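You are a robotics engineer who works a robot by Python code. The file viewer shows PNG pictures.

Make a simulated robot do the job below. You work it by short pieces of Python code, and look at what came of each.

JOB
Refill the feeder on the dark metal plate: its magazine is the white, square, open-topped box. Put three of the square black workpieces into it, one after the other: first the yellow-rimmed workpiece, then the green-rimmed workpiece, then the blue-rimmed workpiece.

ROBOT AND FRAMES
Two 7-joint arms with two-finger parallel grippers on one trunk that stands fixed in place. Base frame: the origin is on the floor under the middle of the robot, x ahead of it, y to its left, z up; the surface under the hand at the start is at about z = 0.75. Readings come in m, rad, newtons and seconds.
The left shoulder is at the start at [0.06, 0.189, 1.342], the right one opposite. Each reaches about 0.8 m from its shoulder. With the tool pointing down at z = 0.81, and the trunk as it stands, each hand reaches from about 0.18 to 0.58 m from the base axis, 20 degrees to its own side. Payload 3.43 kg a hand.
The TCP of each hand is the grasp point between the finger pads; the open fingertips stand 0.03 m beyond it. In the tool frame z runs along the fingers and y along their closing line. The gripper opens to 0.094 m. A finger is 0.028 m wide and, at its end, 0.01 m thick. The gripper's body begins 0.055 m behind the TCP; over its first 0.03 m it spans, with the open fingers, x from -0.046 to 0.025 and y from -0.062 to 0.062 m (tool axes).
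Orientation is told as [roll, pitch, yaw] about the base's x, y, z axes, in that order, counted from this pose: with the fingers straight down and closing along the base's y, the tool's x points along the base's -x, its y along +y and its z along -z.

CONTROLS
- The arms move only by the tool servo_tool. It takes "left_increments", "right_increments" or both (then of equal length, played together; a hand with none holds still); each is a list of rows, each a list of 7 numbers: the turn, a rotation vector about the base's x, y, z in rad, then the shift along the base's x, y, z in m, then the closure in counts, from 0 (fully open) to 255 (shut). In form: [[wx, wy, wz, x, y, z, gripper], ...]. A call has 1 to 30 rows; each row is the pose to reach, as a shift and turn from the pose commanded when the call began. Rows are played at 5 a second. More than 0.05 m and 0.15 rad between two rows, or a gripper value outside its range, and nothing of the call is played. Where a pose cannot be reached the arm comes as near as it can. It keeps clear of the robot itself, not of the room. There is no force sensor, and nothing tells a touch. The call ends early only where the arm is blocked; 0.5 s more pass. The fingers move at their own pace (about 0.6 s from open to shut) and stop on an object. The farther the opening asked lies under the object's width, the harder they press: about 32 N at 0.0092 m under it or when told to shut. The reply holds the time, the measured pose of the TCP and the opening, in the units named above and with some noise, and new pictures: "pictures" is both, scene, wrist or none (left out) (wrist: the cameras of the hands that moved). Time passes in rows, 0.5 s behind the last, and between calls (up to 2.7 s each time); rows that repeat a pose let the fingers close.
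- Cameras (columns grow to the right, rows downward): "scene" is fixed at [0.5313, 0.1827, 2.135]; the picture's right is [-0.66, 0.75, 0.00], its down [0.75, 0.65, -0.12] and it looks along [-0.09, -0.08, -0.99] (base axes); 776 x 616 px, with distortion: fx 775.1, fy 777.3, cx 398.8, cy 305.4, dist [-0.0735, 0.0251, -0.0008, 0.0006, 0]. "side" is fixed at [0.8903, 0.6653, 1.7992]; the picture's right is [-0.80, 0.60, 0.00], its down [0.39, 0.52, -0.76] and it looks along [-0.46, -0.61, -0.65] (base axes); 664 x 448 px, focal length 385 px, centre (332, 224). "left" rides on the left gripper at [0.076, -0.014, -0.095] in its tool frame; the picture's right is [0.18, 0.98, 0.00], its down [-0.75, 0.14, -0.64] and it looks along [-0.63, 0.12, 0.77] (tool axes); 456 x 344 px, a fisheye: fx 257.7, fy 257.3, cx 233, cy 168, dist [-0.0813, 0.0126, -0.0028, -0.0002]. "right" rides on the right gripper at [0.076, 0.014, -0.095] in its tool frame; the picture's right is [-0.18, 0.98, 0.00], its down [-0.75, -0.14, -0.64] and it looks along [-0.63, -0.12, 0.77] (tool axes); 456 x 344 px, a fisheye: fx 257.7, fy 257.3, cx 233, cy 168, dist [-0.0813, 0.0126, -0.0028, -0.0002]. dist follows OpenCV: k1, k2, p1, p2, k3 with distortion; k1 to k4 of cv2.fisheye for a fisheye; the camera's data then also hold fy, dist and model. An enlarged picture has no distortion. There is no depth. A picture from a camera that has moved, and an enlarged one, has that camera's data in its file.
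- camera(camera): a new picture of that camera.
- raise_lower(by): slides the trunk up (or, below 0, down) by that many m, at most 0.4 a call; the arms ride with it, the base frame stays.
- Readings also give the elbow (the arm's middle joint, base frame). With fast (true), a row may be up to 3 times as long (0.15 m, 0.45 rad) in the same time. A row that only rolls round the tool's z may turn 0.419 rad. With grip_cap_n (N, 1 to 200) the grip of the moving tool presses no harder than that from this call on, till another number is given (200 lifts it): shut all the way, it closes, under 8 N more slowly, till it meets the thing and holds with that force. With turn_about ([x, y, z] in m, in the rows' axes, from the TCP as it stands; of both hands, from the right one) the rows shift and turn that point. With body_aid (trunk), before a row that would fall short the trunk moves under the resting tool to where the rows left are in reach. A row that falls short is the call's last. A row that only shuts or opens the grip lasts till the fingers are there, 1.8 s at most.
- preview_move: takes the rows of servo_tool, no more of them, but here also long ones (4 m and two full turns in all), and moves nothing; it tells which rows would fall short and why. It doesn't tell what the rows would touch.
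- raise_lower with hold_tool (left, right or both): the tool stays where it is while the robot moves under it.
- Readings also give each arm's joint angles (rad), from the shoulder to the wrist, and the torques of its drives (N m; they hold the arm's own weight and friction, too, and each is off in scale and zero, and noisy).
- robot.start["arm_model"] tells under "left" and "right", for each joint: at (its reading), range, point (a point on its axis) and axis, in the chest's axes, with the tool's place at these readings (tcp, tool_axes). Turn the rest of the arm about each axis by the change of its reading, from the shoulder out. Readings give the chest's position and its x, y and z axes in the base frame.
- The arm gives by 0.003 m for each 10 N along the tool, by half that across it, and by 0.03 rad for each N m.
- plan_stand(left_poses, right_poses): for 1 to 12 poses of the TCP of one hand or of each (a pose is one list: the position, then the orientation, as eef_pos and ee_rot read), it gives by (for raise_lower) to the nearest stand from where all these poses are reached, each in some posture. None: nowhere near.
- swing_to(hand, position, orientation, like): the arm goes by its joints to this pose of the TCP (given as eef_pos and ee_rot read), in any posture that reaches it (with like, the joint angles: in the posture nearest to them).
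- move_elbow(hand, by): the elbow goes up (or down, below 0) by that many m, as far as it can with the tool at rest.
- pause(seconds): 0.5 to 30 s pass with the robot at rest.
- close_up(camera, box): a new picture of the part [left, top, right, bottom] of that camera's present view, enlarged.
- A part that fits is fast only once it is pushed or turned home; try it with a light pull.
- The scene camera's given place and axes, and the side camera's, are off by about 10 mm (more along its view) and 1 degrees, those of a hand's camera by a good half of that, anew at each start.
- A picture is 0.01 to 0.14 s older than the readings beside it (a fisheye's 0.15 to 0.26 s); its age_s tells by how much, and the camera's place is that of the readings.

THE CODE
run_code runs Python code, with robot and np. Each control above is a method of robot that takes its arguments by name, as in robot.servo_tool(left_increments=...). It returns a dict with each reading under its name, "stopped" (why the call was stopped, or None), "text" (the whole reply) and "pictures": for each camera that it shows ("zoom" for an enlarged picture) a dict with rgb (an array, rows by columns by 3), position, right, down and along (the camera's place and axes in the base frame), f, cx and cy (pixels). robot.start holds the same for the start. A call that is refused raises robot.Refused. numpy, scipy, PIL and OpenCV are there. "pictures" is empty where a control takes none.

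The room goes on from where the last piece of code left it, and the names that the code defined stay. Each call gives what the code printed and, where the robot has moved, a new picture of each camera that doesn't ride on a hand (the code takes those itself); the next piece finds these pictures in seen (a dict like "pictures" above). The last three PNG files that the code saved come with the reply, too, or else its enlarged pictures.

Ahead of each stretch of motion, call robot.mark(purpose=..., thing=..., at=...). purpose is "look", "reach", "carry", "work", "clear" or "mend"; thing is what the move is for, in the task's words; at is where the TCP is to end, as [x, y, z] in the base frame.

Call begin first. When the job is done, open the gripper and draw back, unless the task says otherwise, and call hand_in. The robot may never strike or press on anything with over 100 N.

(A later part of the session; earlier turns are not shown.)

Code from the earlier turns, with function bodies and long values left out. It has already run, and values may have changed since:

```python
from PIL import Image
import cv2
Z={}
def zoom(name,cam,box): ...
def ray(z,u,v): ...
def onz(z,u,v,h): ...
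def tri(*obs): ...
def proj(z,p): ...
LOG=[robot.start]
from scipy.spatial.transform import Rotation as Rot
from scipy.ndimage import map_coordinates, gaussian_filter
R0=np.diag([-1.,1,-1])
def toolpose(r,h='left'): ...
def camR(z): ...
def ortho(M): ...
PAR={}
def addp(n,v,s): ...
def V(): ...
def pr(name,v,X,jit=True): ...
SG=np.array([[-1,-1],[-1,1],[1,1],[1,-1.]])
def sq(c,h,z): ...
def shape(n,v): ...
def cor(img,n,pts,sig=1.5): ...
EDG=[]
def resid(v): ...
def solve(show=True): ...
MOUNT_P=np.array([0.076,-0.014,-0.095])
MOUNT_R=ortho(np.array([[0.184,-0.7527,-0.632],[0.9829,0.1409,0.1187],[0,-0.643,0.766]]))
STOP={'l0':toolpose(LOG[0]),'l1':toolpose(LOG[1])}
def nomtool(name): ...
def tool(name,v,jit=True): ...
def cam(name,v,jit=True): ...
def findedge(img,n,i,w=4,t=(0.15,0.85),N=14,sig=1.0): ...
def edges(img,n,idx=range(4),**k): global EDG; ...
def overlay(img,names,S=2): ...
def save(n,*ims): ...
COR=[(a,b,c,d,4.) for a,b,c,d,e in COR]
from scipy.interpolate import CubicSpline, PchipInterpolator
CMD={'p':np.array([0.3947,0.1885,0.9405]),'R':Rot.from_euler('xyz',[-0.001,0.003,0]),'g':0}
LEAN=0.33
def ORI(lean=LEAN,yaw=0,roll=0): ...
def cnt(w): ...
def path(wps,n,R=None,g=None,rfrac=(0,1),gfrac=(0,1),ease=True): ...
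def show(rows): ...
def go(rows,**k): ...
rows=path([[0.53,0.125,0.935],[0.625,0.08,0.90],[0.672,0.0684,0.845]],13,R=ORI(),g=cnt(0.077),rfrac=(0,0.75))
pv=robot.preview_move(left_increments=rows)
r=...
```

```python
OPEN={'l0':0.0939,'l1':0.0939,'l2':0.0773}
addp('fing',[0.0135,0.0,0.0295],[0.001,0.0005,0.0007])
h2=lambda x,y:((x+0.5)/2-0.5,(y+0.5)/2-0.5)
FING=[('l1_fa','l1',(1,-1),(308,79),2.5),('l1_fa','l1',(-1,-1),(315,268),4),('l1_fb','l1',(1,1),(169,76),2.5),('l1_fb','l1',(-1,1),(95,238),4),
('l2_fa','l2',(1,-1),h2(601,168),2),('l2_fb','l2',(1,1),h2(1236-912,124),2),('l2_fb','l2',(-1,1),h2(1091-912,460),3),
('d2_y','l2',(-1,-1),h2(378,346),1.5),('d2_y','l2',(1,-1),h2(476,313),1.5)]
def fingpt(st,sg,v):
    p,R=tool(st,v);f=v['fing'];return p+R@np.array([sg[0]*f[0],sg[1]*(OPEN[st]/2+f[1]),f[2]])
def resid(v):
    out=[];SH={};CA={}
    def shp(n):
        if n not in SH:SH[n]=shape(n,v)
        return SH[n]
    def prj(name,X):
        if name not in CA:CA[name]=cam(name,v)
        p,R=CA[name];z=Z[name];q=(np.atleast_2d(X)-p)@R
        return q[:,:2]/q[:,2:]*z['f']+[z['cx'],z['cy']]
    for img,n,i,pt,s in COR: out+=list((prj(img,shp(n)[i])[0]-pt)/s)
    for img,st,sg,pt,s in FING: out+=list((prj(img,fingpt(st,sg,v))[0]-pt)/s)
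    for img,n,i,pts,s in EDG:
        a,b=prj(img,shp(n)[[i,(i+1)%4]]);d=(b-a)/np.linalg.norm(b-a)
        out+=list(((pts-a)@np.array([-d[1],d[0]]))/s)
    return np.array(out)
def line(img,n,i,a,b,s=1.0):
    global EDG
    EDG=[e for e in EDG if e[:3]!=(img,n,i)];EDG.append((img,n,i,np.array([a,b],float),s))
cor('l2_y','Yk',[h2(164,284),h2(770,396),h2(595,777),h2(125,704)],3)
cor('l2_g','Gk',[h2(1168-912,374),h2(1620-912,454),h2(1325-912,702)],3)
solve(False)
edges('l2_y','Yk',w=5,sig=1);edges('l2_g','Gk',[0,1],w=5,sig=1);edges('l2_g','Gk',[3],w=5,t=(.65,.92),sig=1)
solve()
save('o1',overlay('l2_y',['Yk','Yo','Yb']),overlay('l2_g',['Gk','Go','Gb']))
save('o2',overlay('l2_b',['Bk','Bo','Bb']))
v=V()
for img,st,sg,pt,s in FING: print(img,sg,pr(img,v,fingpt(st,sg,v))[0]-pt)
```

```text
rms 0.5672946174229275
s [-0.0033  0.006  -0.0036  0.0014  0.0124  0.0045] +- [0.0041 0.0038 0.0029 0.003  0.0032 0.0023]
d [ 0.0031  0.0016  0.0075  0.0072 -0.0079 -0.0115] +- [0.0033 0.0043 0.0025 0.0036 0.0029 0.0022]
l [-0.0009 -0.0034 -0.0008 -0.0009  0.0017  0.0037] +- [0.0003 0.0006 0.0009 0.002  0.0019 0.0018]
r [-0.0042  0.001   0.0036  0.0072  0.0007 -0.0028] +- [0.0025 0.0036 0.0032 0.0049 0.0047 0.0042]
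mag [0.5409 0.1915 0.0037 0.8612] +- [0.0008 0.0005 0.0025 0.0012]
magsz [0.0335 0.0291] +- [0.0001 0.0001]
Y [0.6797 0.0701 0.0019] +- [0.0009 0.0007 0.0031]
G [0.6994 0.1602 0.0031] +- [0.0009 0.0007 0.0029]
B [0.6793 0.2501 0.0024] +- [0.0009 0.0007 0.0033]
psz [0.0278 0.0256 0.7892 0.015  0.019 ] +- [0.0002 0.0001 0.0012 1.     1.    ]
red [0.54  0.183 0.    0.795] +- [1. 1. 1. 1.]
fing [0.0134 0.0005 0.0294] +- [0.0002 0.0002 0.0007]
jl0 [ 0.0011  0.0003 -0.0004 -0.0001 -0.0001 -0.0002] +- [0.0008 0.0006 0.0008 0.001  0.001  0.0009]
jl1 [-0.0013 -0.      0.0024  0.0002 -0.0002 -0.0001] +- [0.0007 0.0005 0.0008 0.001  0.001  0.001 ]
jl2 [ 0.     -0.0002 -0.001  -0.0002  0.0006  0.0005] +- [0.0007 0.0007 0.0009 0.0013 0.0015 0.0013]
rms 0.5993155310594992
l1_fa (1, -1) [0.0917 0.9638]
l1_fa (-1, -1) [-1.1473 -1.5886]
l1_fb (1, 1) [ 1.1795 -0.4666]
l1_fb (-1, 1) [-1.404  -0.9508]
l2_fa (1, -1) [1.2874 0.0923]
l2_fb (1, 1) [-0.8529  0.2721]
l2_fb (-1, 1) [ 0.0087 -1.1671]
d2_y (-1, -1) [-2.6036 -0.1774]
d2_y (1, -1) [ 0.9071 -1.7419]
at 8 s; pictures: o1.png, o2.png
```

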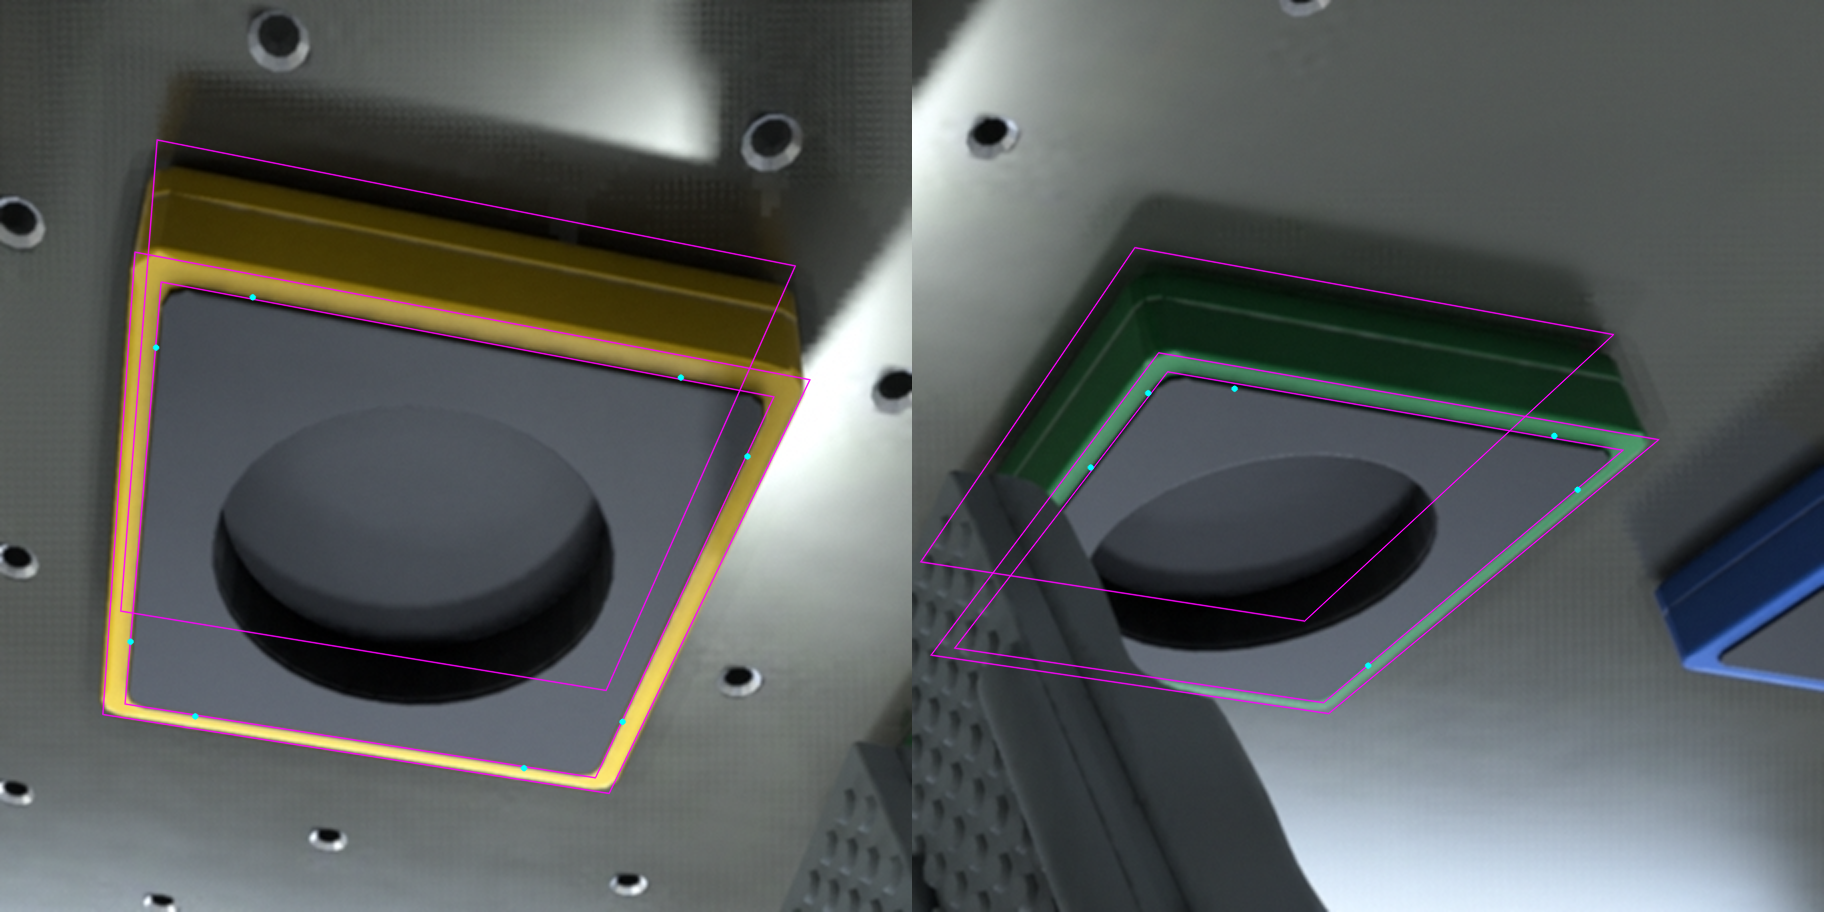

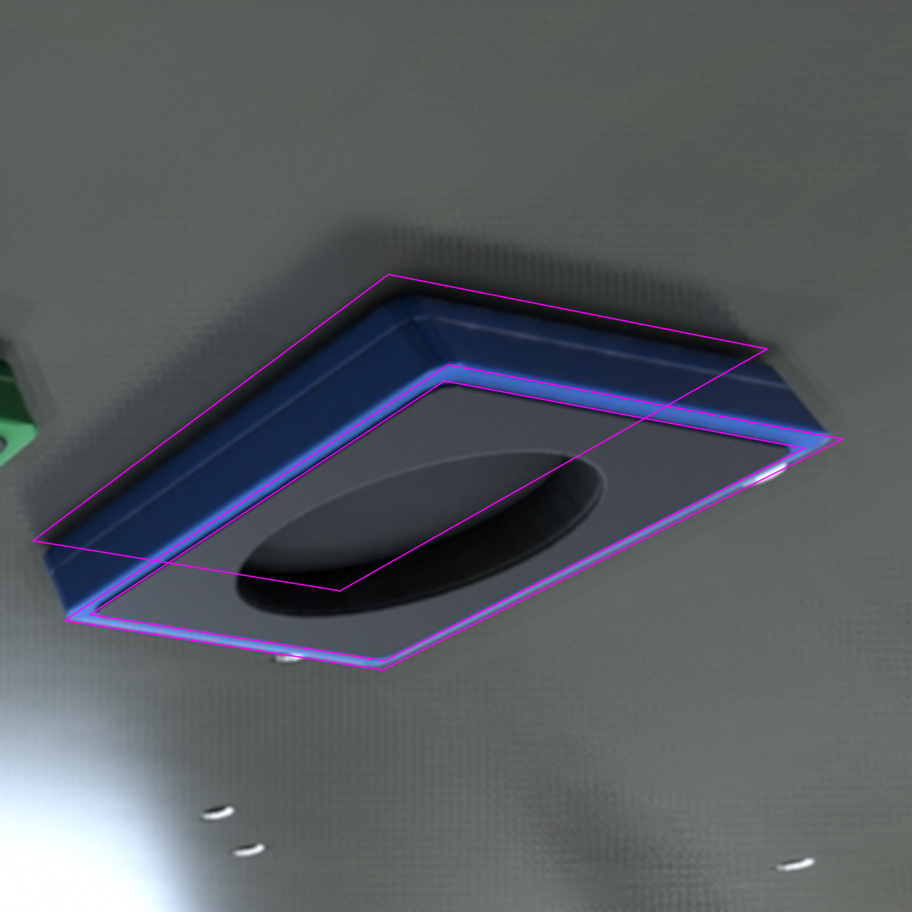

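```python
v=V()
def backz(img,uv,h,v):
    p,R=cam(img,v);z=Z[img];d=R@np.array([(uv[0]-z['cx'])/z['f'],(uv[1]-z['cy'])/z['f'],1]);return p+d*(h-p[2])/d[2]
def triv(obs,v):
    A=np.zeros((3,3));b=np.zeros(3);L=[]
    for img,uv in obs:
        p,R=cam(img,v);z=Z[img];d=R@np.array([(uv[0]-z['cx'])/z['f'],(uv[1]-z['cy'])/z['f'],1]);d/=np.linalg.norm(d)
        M=np.eye(3)-np.outer(d,d);A+=M;b+=M@p;L.append((p,M))
    X=np.linalg.solve(A,b);return X,np.array([np.linalg.norm(M@(X-p)) for p,M in L])
H={'l2_y':[h2(278,42),h2(772,143),h2(740,681),h2(328,839),h2(627,884),h2(17,224),h2(15,561)],
'l0_yg':[h2(367,254),h2(450,525),h2(462,358),h2(162,220),h2(160,562),h2(350,591),h2(62,294),h2(63,466),h2(268,143),h2(475,178),h2(568,286)],
'd_y':[h2(725,196),h2(840,360),h2(799,508),h2(594,638),h2(432,613),h2(323,437),h2(373,292),h2(573,175),h2(879,218),h2(998,383)],
's_yg':[(394,113),(493,106),(400,213),(499,206),(307,321),(207,328),(102,235),(97,135),(190,28),(289,20)]}
pts=[(k,u,backz(k,u,0.775,v)) for k in H for u in H[k]]
used=set()
for i,(k,u,X) in enumerate(pts):
    if i in used:continue
    grp=[j for j,(k2,u2,X2) in enumerate(pts) if np.linalg.norm(X2-X)<0.006];used|=set(grp)
    if len(grp)>1:print([pts[j][0] for j in grp],*triv([pts[j][:2] for j in grp],v))
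print('red corner',triv([('s_mag',(370,150)),('d_mag',h2(693,305))],v))
for hh in (0.011,0.012,0.013): 
    PAR['psz'][0][3]=hh;print(hh,pr('l2_y',V(),shape('Yb',V()))[:2]*2)
```

```text
['l2_y', 'l0_yg', 'd_y', 's_yg'] [0.6405 0.0509 0.7765] [0.0002 0.0002 0.0002 0.0003]
['l2_y', 'l0_yg', 'd_y', 's_yg'] [0.6405 0.091  0.7766] [0.     0.0002 0.0002 0.0001]
['l2_y', 'l0_yg', 'd_y', 's_yg'] [0.7003 0.1112 0.7762] [0.0001 0.0003 0.0002 0.    ]
['l2_y', 'l0_yg', 'd_y', 's_yg'] [0.6606 0.0311 0.7763] [0.0002 0.0004 0.0002 0.0003]
['l2_y', 'l0_yg', 'd_y', 's_yg'] [0.7004 0.0311 0.7764] [0.0001 0.0003 0.0002 0.0001]
['l0_yg', 'd_y', 's_yg'] [0.6604 0.111  0.7763] [0.0003 0.0002 0.0001]
['l0_yg', 'd_y', 's_yg'] [0.7204 0.051  0.7763] [0.0003 0.0002 0.    ]
['l0_yg', 'd_y', 's_yg'] [0.7204 0.0911 0.7762] [0.0002 0.0002 0.0001]
['l0_yg', 'd_y'] [0.6205 0.0709 0.7763] [0.0003 0.0003]
['l0_yg', 'd_y', 's_yg'] [0.6204 0.111  0.7765] [0.0002 0.0002 0.0001]
['l0_yg', 's_yg'] [0.6406 0.131  0.7758] [0.0001 0.0001]
red corner (array([0.5149, 0.1661, 0.8236]), array([0.0003, 0.0003]))
0.011 [[150.514  167.6619]
 [798.0874 294.1201]]
0.012 [[151.9454 160.4124]
 [797.1406 286.7518]]
0.013 [[153.3662 153.2171]
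 [796.2005 279.436 ]]
at 8 s; pictures: none, as the robot has not moved
```

```python
PAR['psz'][0][3]=0.0127;PAR['psz'][1][3]=0.0127
v=V();act=tool('l2',v)[0];OFF=act-CMD['p'];print('actual-cmd',OFF)
def grasp_pose(n,d=0.007):
    v=V();return np.array([v[n][0]-0.003,v[n][1],v['psz'][2]-d+0.0322])
tg=grasp_pose('Y');print(tg)
robot.mark(purpose='reach',thing='yellow-rimmed workpiece',at=[float(x) for x in tg])
rows=path([tg-OFF],5,g=cnt(0.068),R=ORI(yaw=0.003))
GC=round(cnt(0.0495))
rows+= [rows[-1][:6]+[cnt(0.060)],rows[-1][:6]+[GC],rows[-1][:6]+[GC]]
show(rows)
r=go(rows)
STOP['l3']=toolpose(r);addp('jl3',[0]*6,[.0008]*3+[.0015]*3);OPEN['l3']=r['left_grip_width']
zoom('l3_y','left',[160,85,315,200]);zoom('d3_y','side',[232,325,312,385])
save('o1',overlay('l3_y',['Yk','Yb']));save('o2',overlay('d3_y',['Yk']))
```

```text
actual-cmd [-0.0008 -0.0013 -0.0001]
[0.6767 0.0701 0.8144]
[0.6726 0.0687 0.8418] [0.     0.     0.0003] 49.0
[0.6739 0.0694 0.8343] [0.     0.     0.0011] 55.0
[0.6755 0.0703 0.8252] [0.     0.     0.0019] 62.0
[0.6769 0.0711 0.8177] [0.     0.     0.0027] 68.0
[0.6774 0.0714 0.8145] [0.    0.    0.003] 71.0
[0.6774 0.0714 0.8145] [0.    0.    0.003] 92.23404255319151
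[0.6774 0.0714 0.8145] [0.    0.    0.003] 121
[0.6774 0.0714 0.8145] [0.    0.    0.003] 121
max step 0.009210667184755623
every row is in reach
stopped None
time: 10.9
left_eef_pos: [0.6748, 0.0718, 0.8155]
left_ee_rot: [0.002, -0.332, 0.001]
left_grip_width: 0.0553
left_joint angles: [-0.211, 1.138, -0.03, 0.922, -0.099, 0.787, 0.272]
left_joint torques: [-0.23, -18.93, -11.54, -5.38, -0.06, -0.34, 0.01]
left_elbow: [0.3548, 0.1264, 1.0987]
right_eef_pos: [0.3952, -0.1889, 0.958]
right_ee_rot: [0.001, 0.002, 0.001]
right_grip_width: 0.094
right_joint angles: [0.0, 0.072, 0.23, 1.885, 0.0, 0.953, 0.0]
right_joint torques: [-0.62, -11.24, -6.7, -6.42, 0.02, 0.09, 0.05]
right_elbow: [0.1503, -0.1882, 1.2914]
left joints allow a turn about the tool's z of: [3.142, -2.618]
trunk travel left (down, up): [-0.564, 0.426]
chest position: [0.0025, 0.0002, 0.9926]
chest axes: [[1.0, 0.0, -0.002], [0.0, 1.0, 0.0003], [0.002, -0.0003, 1.0]]
cmd [0.6774 0.0714 0.8145] [ 0.    -0.33   0.003]
l3_y 694.8 213.5 305.1 (456, 456, 3)
d3_y 2875.2 780.0 -754.1 (448, 664, 3)
at 11 s; pictures: scene, side, d3_y.png, o1.png, o2.png
```

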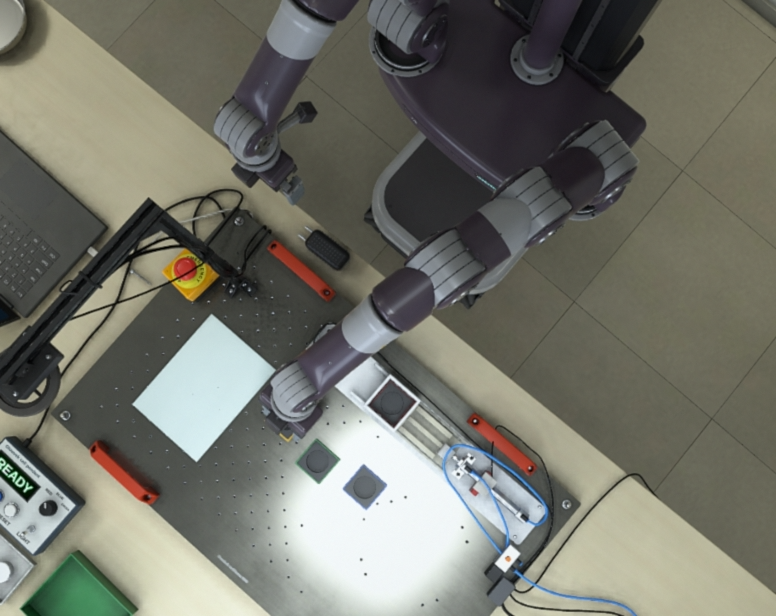

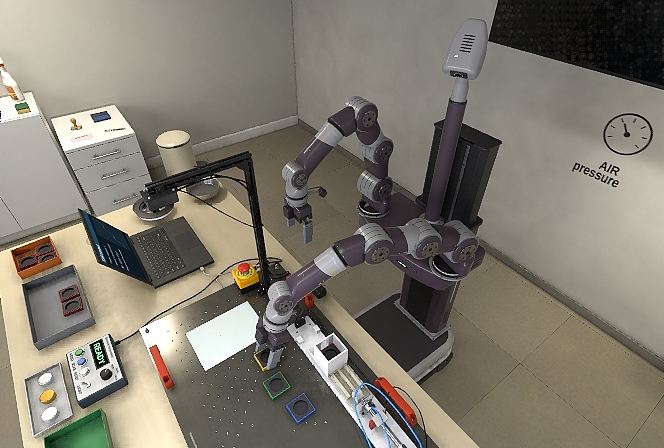

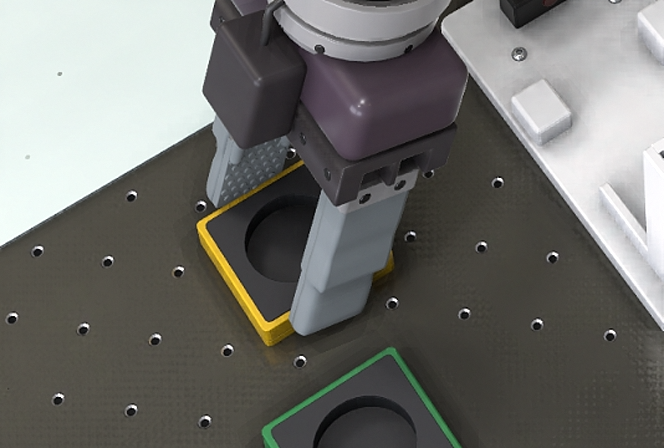

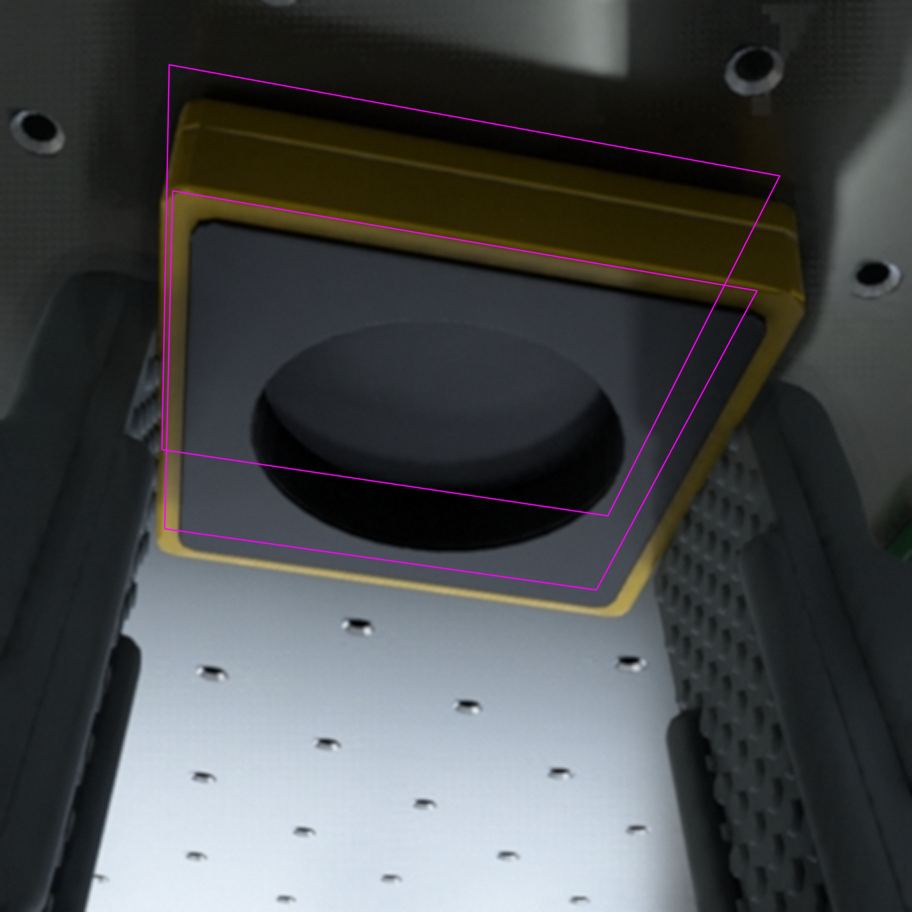

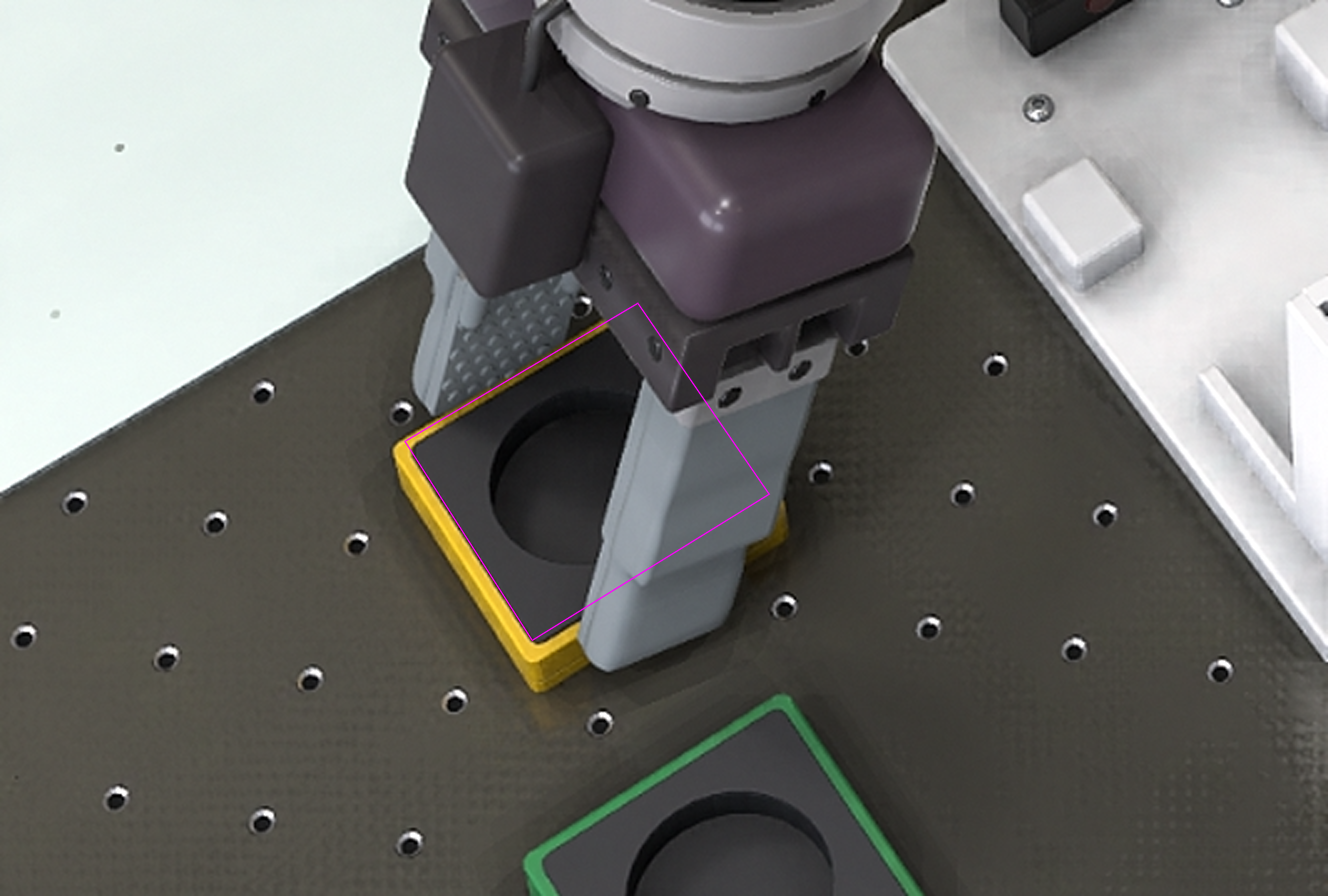

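```python
addp('grid',[0.6405,0.051,0.002,0.7763,0.02],[1,1,1,1,0.0002])
def hole(ij,v):
    g=v['grid'];c,s=np.cos(g[2]),np.sin(g[2]);a,b=np.array(ij)*g[4];return np.array([g[0]+c*a-s*b,g[1]+s*a+c*b,g[3]])
HOL=[]
def addholes(img,uvs,s=1.0,shift=(0,0)):
    v=V();g=v['grid']
    for u in uvs:
        X=backz(img,u,g[3],v);q=(X[:2]-shift-g[:2])/g[4];ij=np.round(q)
        if np.abs(q-ij).max()<0.35:HOL.append((img,ij,np.array(u,float),s))
        else: print('skip',img,u,q)
for k in H: addholes(k,H[k],1.0 if k=='l2_y' else 0.7)
addholes('l3_y',[h2(38,132),h2(754,70),h2(876,278),h2(357,628),h2(629,665),h2(211,675),h2(467,708)],1.0,shift=(-0.004,-0.002))
_shape0=shape
HELD={} # name -> (stop,param)
RL=Rot.from_euler('y',-LEAN).as_matrix()@R0   # tool axes in a level frame
def heldpose(n,v):
    st,key=HELD[n];p,R=tool(st,v);h=v[key];A=R@RL.T
    return p+A@h[:3],A@Rot.from_rotvec(h[3:]).as_matrix()
def shape(n,v):
    if n[:-1] in HELD:
        c,A=heldpose(n[:-1],v);s=v['psz'];t=n[-1]
        loc=np.c_[SG*(s[1] if t=='k' else s[0]),np.full(4,-s[3] if t=='b' else 0.)]
        return c+loc@A.T
    return _shape0(n,v)
_resid0=resid
def resid(v):
    out=[];CA={}
    for img,ij,u,s in HOL:
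        if img not in CA:CA[img]=cam(img,v)
        p,R=CA[img];z=Z[img];q=(hole(ij,v)-p)@R
        out+=list((q[:2]/q[2]*z['f']+[z['cx'],z['cy']]-u)/s)
    return np.r_[_resid0(v),out]
addp('hY',[0.003,0,-0.0252,0,0,0],[.005,.001,.005,.01,.01,.01]);HELD['hY3']=('l3','hY')
for k in('jl0','jl1','jl2','jl3'):PAR[k][2][:3]=0.0012
cor('l3_y','hY3k',[h2(191,217),h2(771,313),h2(605,607),h2(176,545)],3)
solve(False)
edges('l3_y','hY3k',w=4,sig=1);edges('d3_y','hY3k',[2],w=3,sig=.6)
FING.append(('d3_y','l3',(-1,-1),h2(434,415),1.5))
solve()
v=V();print('tool',tool('l3',v)[0],'cmd',CMD['p'],'piece',heldpose('hY3',v)[0],'finger corner',fingpt('l3',(1,1),v),fingpt('l3',(1,-1),v))
save('o1',overlay('l3_y',['hY3k','hY3b']))
```

```text
skip l3_y (178.25, 313.75) [5.3709 1.1038]
skip l3_y (314.25, 332.25) [5.3697 3.1514]
skip l3_y (105.25, 337.25) [6.3961 0.0894]
skip l3_y (233.25, 353.75) [6.3894 2.1273]
rms 0.575466830905268
s [-0.002   0.0024 -0.0012 -0.0014  0.0116  0.0052] +- [0.0035 0.0032 0.003  0.0025 0.0027 0.0023]
d [ 0.0003 -0.0026  0.0086  0.004  -0.0053 -0.0123] +- [0.0027 0.0033 0.0027 0.0026 0.0024 0.002 ]
l [-0.0008 -0.0035 -0.0011 -0.0011  0.0011  0.0036] +- [0.0003 0.0005 0.0007 0.0018 0.0019 0.0017]
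r [-0.0038  0.001   0.0035  0.0074  0.0007 -0.0024] +- [0.0025 0.0036 0.0032 0.005  0.0046 0.0042]
mag [0.5406 0.1913 0.0032 0.8624] +- [0.0008 0.0006 0.0025 0.0011]
magsz [0.0334 0.029 ] +- [0.0001 0.0001]
Y [0.6792 0.0701 0.0014] +- [0.0008 0.0007 0.0031]
G [0.6989 0.16   0.0026] +- [0.0009 0.0007 0.0029]
B [0.6789 0.2499 0.0019] +- [0.0009 0.0008 0.0034]
psz [0.0277 0.0255 0.7902 0.0127 0.019 ] +- [0.0002 0.0001 0.0011 1.     1.    ]
red [ 0.54   0.183 -0.     0.795] +- [1. 1. 1. 1.]
fing [0.0135 0.0006 0.0294] +- [0.0002 0.0002 0.0007]
jl0 [ 0.0013  0.0005 -0.0004 -0.0002  0.     -0.0001] +- [0.001  0.0008 0.001  0.0009 0.001  0.0009]
jl1 [-0.0013 -0.0001  0.0031  0.0002 -0.0001 -0.0001] +- [0.0008 0.0007 0.0009 0.001  0.001  0.001 ]
jl2 [-0.0002 -0.0002 -0.0002 -0.      0.0001  0.0003] +- [0.0008 0.0007 0.0008 0.0013 0.0014 0.0012]
jl3 [ 0.0001  0.0001 -0.0013 -0.     -0.     -0.0001] +- [0.0008 0.0007 0.0009 0.0014 0.0015 0.0014]
grid [0.6401 0.0511 0.0009 0.7773 0.02  ] +- [0.0008 0.0007 0.0024 0.0012 0.0001]
hY [ 0.0048 -0.     -0.0239 -0.0001 -0.0035 -0.0007] +- [0.0004 0.0002 0.0007 0.0058 0.0048 0.0045]
rms 0.5758119845758415
tool [0.6749 0.0719 0.8142] cmd [0.6774 0.0714 0.8145] piece [0.6797 0.072  0.7904] finger corner [0.6717 0.1002 0.7821] [0.6718 0.0438 0.782 ]
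at 11 s; pictures: o1.png
```

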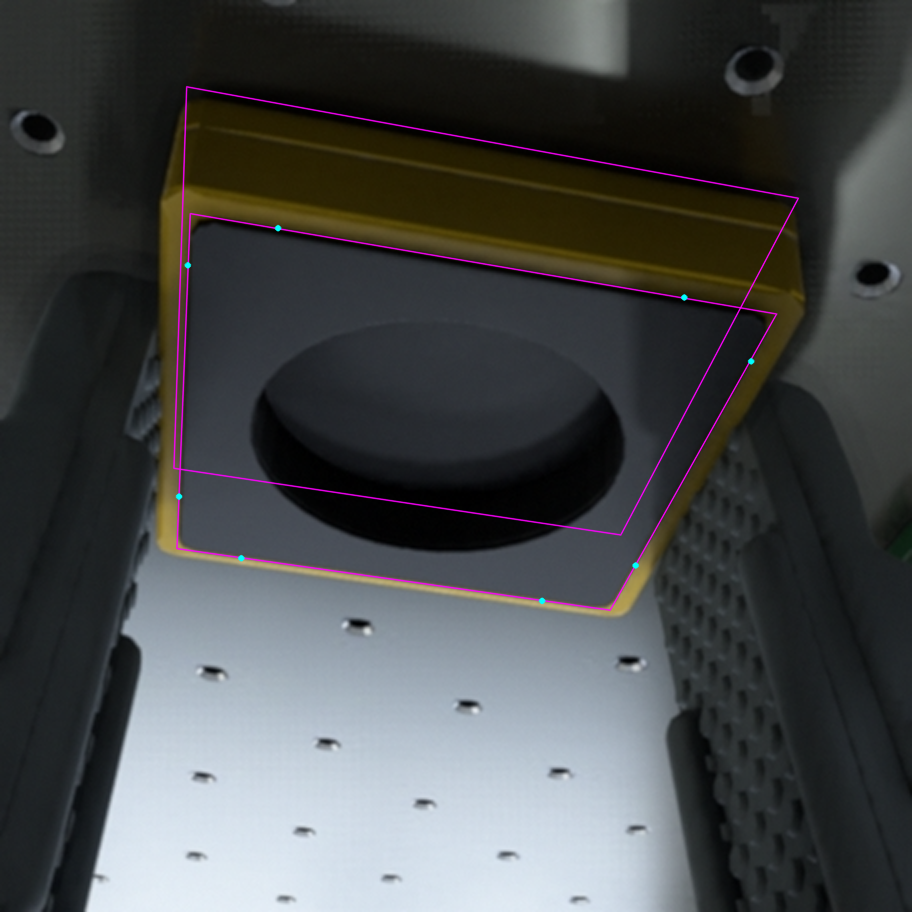

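```python
v=V();h=v['hY']
hover=np.array([v['mag'][0]-h[0],v['mag'][1]-h[1],v['mag'][3]+0.006+0.0127-h[2]]);print(hover)
robot.mark(purpose='carry',thing='yellow-rimmed workpiece',at=[float(hover[0]),float(hover[1]),0.8956])
rows=path([[0.674,0.073,0.84],[0.655,0.09,0.888],[0.612,0.13,0.918],[0.56,0.175,0.921],hover],13,R=ORI(yaw=0.004))
show(rows)
if 'every row' in robot.preview_move(left_increments=rows)['text']:
    r=go(rows)
    STOP['l4']=toolpose(r);addp('jl4',[0]*6,[.0012]*3+[.0015]*3);OPEN['l4']=r['left_grip_width'];HELD['hY4']=('l4','hY')
    zoom('l4_m','left',[150,60,330,200]);zoom('d4_m','side',[295,315,375,380]);zoom('s4_m','scene',[343,362,443,442])
    save('o1',overlay('l4_m',['hY4k','mo','mi']));save('o2',overlay('d4_m',['hY4k','mo']));save('o3',overlay('s4_m',['hY4k','mo']))
```

```text
[0.5358 0.1914 0.9049]
[0.6771 0.0714 0.8188] [0. 0. 0.] 121.0
[0.6757 0.0721 0.8304] [0.     0.     0.0001] 121.0
[0.6723 0.0741 0.8475] [0.     0.     0.0001] 121.0
[0.6652 0.0805 0.8691] [0.     0.     0.0002] 121.0
[0.6542 0.0908 0.8891] [0.     0.     0.0003] 121.0
[0.6378 0.1061 0.9056] [0.     0.     0.0004] 121.0
[0.6174 0.1251 0.9169] [0.     0.     0.0006] 121.0
[0.5972 0.1434 0.9194] [0.     0.     0.0007] 121.0
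[0.5773 0.1611 0.9206] [0.     0.     0.0008] 121.0
[0.5602 0.1749 0.921 ] [0.     0.     0.0009] 121.0
[0.5472 0.1841 0.9152] [0.     0.     0.0009] 121.0
[0.5388 0.1895 0.9077] [0.    0.    0.001] 121.0
[0.5358 0.1914 0.9049] [0.    0.    0.001] 121.0
max step 0.030024130889782917
every row is in reach
stopped None
time: 14.5
left_eef_pos: [0.5354, 0.1912, 0.9067]
left_ee_rot: [0.002, -0.332, 0.001]
left_grip_width: 0.0553
left_joint angles: [0.005, 0.415, 0.166, 1.709, -0.002, 0.522, -0.003]
left_joint torques: [-0.07, -12.38, -9.57, -5.14, 0.1, -0.46, -0.03]
left_elbow: [0.2381, 0.186, 1.2516]
right_eef_pos: [0.3952, -0.1885, 0.9581]
right_ee_rot: [0.001, 0.002, 0.001]
right_grip_width: 0.094
right_joint angles: [0.0, 0.075, 0.23, 1.883, 0.0, 0.953, 0.0]
right_joint torques: [-0.41, -11.23, -6.91, -6.42, 0.03, 0.09, 0.03]
right_elbow: [0.1534, -0.1874, 1.2934]
left joints allow a turn about the tool's z of: [2.967, -2.967]
trunk travel left (down, up): [-0.564, 0.426]
chest position: [0.002, 0.0005, 0.9926]
chest axes: [[1.0, 0.0, -0.0015], [0.0, 1.0, 0.0], [0.0015, 0.0, 1.0]]
cmd [0.5358 0.1914 0.9049] [ 0.    -0.33   0.004]
l4_m 568.2 207.8 328.3 (456, 456, 3)
d4_m 2654.0 311.3 -627.2 (448, 664, 3)
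s4_m 5957.0 432.8 -434.4 (616, 776, 3)
at 15 s; pictures: scene, side, o1.png, o2.png, o3.png
```

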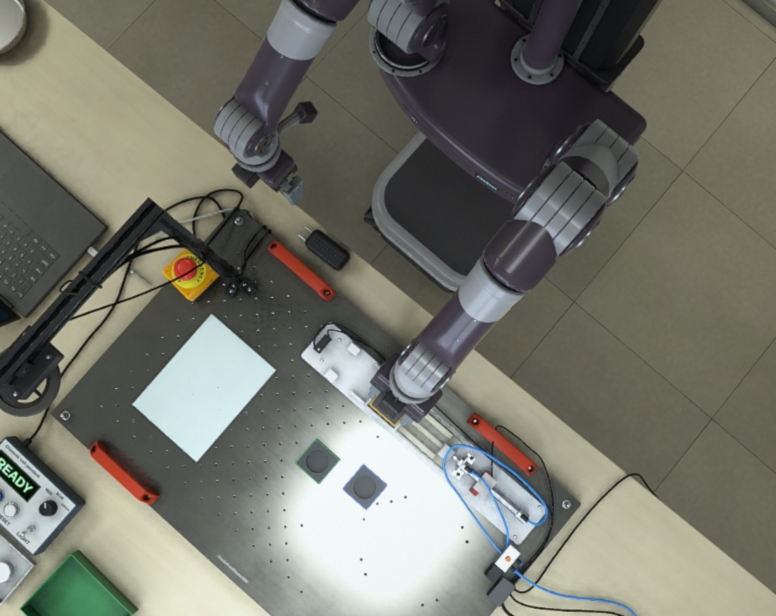

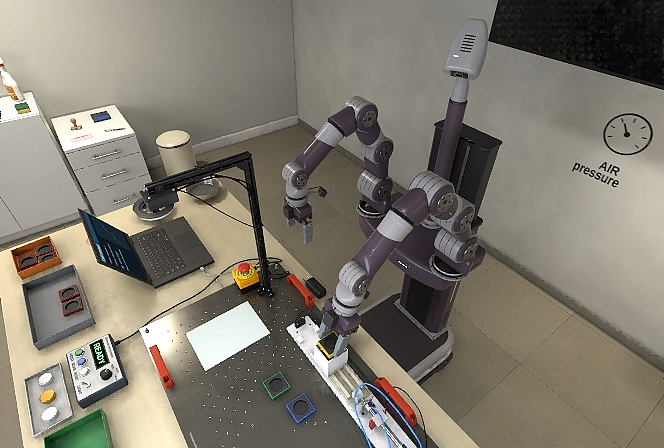

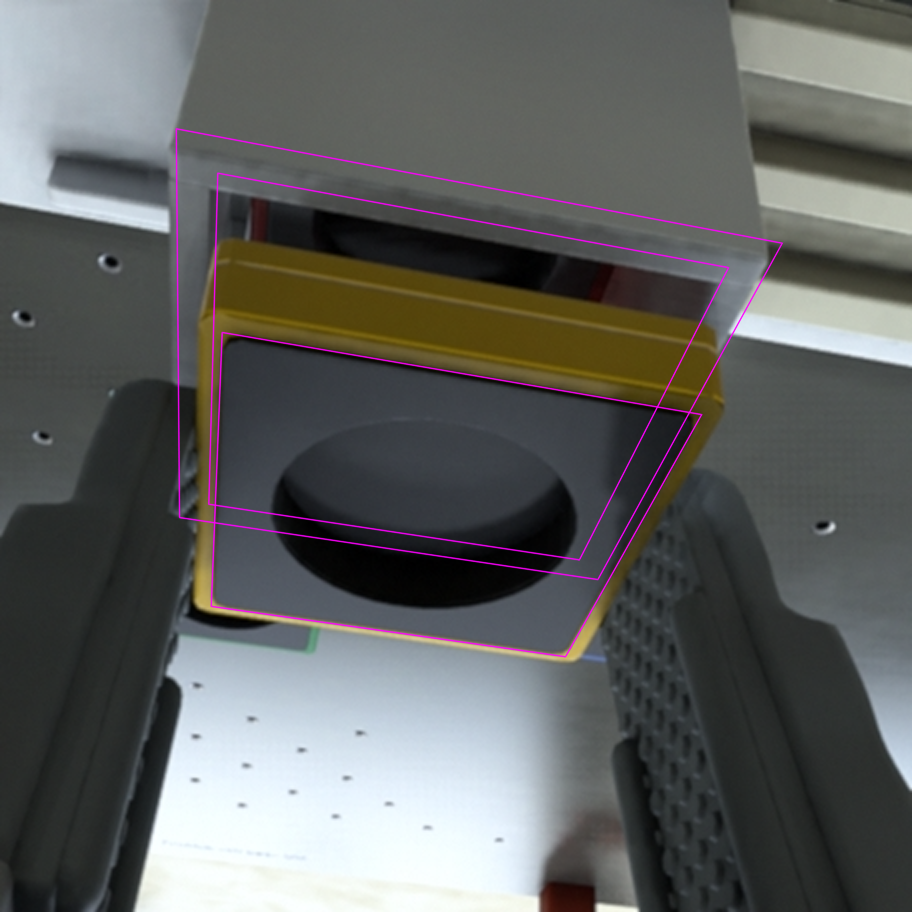

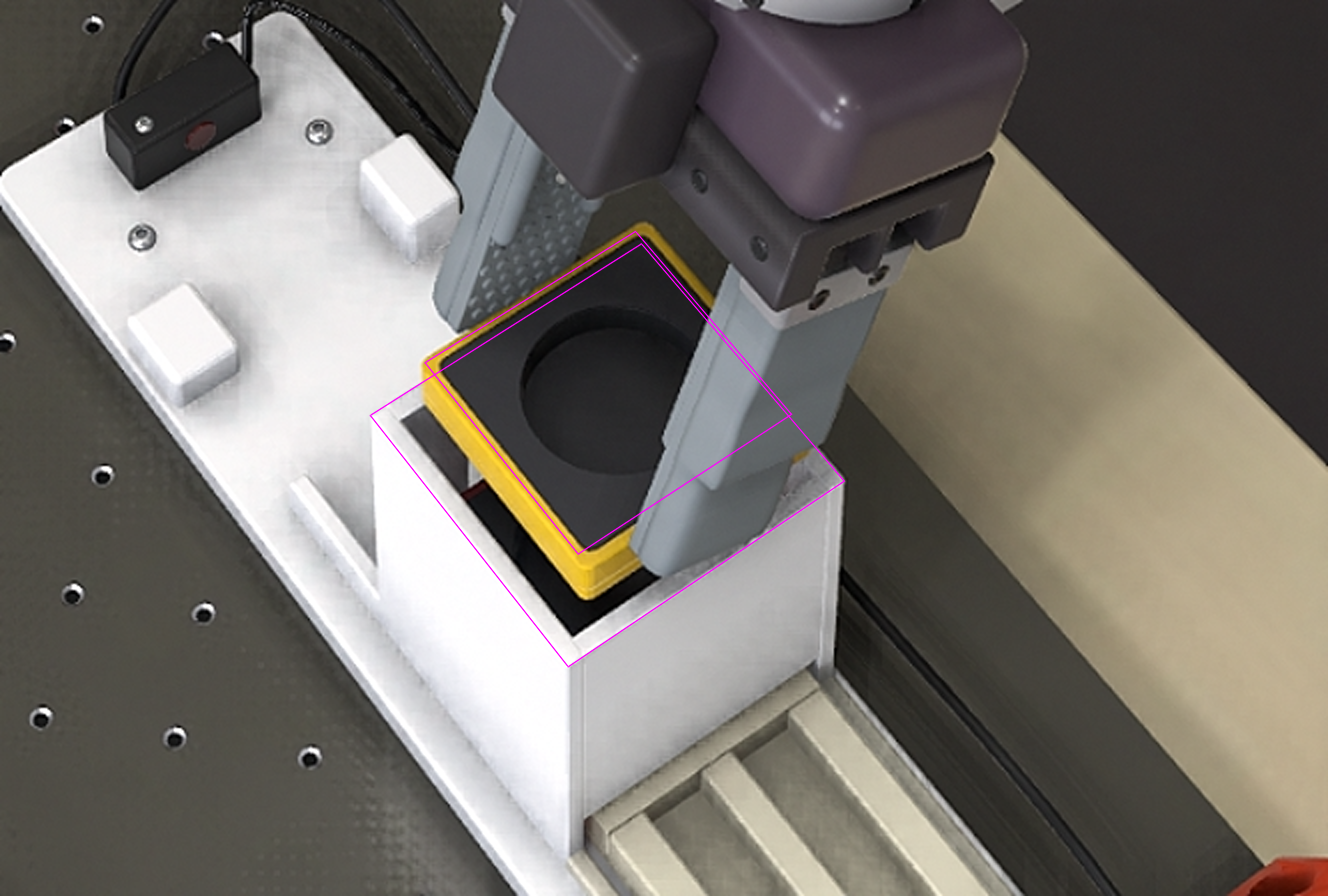

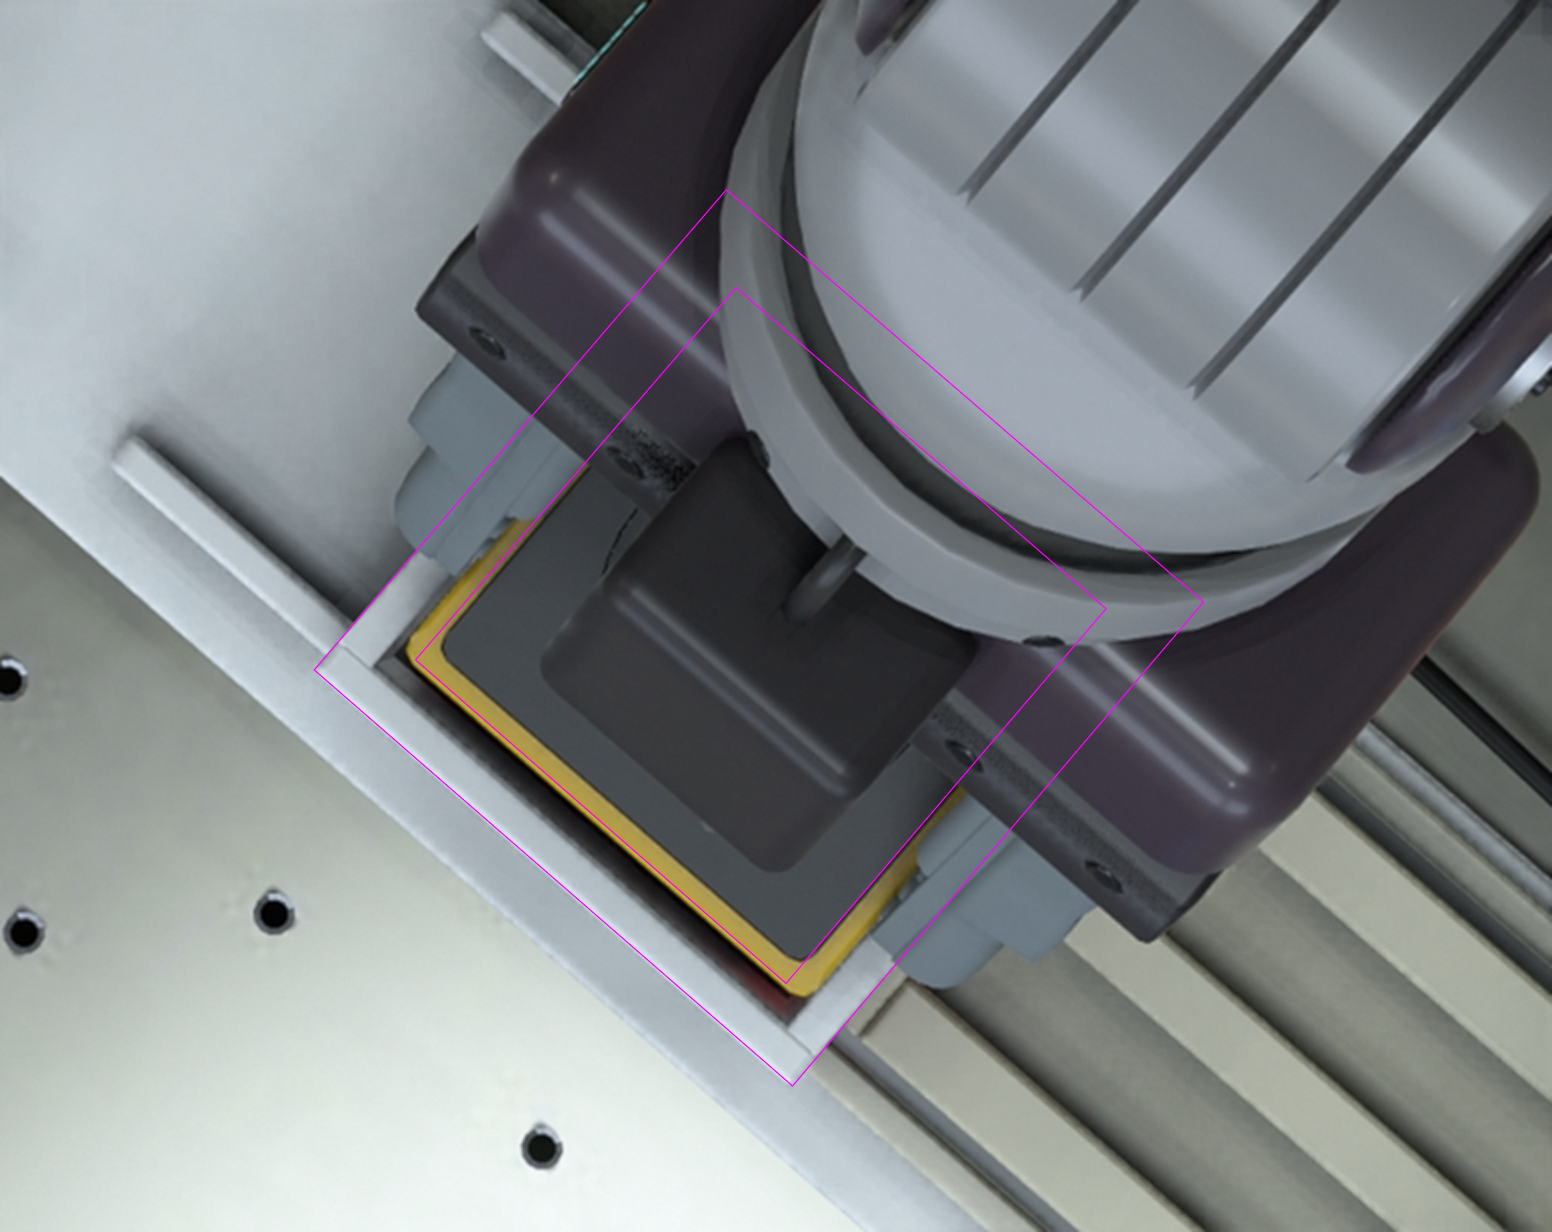

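```python
cor('s4_m','hY4k',[None,None,h2(802,966),h2(436,650)],2)
cor('l4_m','mo',[h2(170,147),h2(771,259)],3);cor('l4_m','mi',[h2(210,189),h2(720,283)],2)
solve(False)
edges('l4_m','hY4k',w=3,sig=1);edges('s4_m','hY4k',[2],w=4,sig=.5)
edges('s4_m','hY4k',[1],w=4,t=(.65,.92),sig=.5);edges('s4_m','hY4k',[3],w=4,t=(.08,.35),sig=.5)
edges('d4_m','hY4k',[2,3],w=3,sig=.6);edges('l4_m','mi',[0],w=4,sig=1)
addholes('l4_m',[h2(110,262),h2(23,318),h2(42,437),h2(823,527)],0.7)
solve()
def report(n):
    v=V();c,A=heldpose(n,v);st=HELD[n][0];m=v['mag']
    bot=c-A[:,2]*v['psz'][3]
    print('bottom centre - mouth (mm)',1000*(bot-[m[0],m[1],m[3]]),'rot',Rot.from_matrix(A).as_rotvec(),'mag yaw',m[2])
    print('finger corners over rim',[round(1000*(fingpt(st,(1,s),v)[2]-m[3]),2) for s in(-1,1)],'actual-cmd',1000*(tool(st,v)[0]-CMD['p']))
    return bot-[m[0],m[1],m[3]]
e=report('hY4')
save('o1',overlay('l4_m',['hY4k','hY4b','mo','mi']));save('o2',overlay('s4_m',['hY4k','hY4o','mi']))
```

```text
rms 0.5741589830772967
skip l4_m (411.25, 263.25) [ 0.387  13.2008]
s [-0.0046  0.0055 -0.0017  0.0008  0.0133  0.0057] +- [0.0031 0.0029 0.0029 0.0022 0.0024 0.0022]
d [ 0.0004 -0.0009  0.0094  0.0052 -0.0054 -0.0111] +- [0.0026 0.0029 0.0026 0.0024 0.0023 0.0019]
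l [-0.0008 -0.0034 -0.0009 -0.0007  0.001   0.0043] +- [0.0003 0.0005 0.0007 0.0017 0.0019 0.0016]
r [-0.0037  0.0012  0.0036  0.0072  0.0003 -0.0018] +- [0.0025 0.0036 0.0032 0.005  0.0046 0.0042]
mag [0.5411 0.1912 0.0024 0.8625] +- [0.0007 0.0006 0.0024 0.001 ]
magsz [0.0334 0.029 ] +- [0.0001 0.0001]
Y [0.6794 0.07   0.0007] +- [0.0008 0.0007 0.003 ]
G [0.6992 0.1599 0.0019] +- [0.0008 0.0007 0.0029]
B [0.6792 0.2496 0.001 ] +- [0.0008 0.0007 0.0033]
psz [0.0277 0.0255 0.7907 0.0127 0.019 ] +- [0.0002 0.0001 0.0011 1.     1.    ]
red [0.54  0.183 0.    0.795] +- [1. 1. 1. 1.]
fing [0.0135 0.0005 0.0293] +- [0.0002 0.0002 0.0007]
jl0 [ 0.0018  0.0004 -0.0002 -0.0003 -0.0002 -0.0002] +- [0.0009 0.0008 0.001  0.0009 0.0009 0.0008]
jl1 [-0.0009 -0.0002  0.0034  0.0002 -0.0001 -0.0001] +- [0.0008 0.0007 0.0008 0.001  0.001  0.001 ]
jl2 [-0.     -0.0003  0.0002 -0.0001  0.      0.0003] +- [0.0007 0.0007 0.0007 0.0013 0.0014 0.0012]
jl3 [ 0.0004  0.     -0.001  -0.0001  0.     -0.0002] +- [0.0007 0.0007 0.0008 0.0014 0.0015 0.0014]
grid [0.6403 0.051  0.0002 0.7778 0.0199] +- [0.0008 0.0007 0.0023 0.0011 0.    ]
hY [ 0.0046 -0.0001 -0.0238  0.0016 -0.0009 -0.0003] +- [0.0004 0.0001 0.0007 0.0047 0.0039 0.0031]
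jl4 [-0.0011  0.0004 -0.001   0.0006  0.0007  0.0004] +- [0.0006 0.0006 0.0007 0.0013 0.0013 0.0013]
rms 0.569093052704317
bottom centre - mouth (mm) [-2.1547  0.3954  6.7856] rot [ 0.0041 -0.0022  0.0018] mag yaw 0.002413221130638225
finger corners over rim [np.float64(11.08), np.float64(11.22)] actual-cmd [-1.5413  0.2065  0.799 ]
at 15 s; pictures: o1.png, o2.png
```

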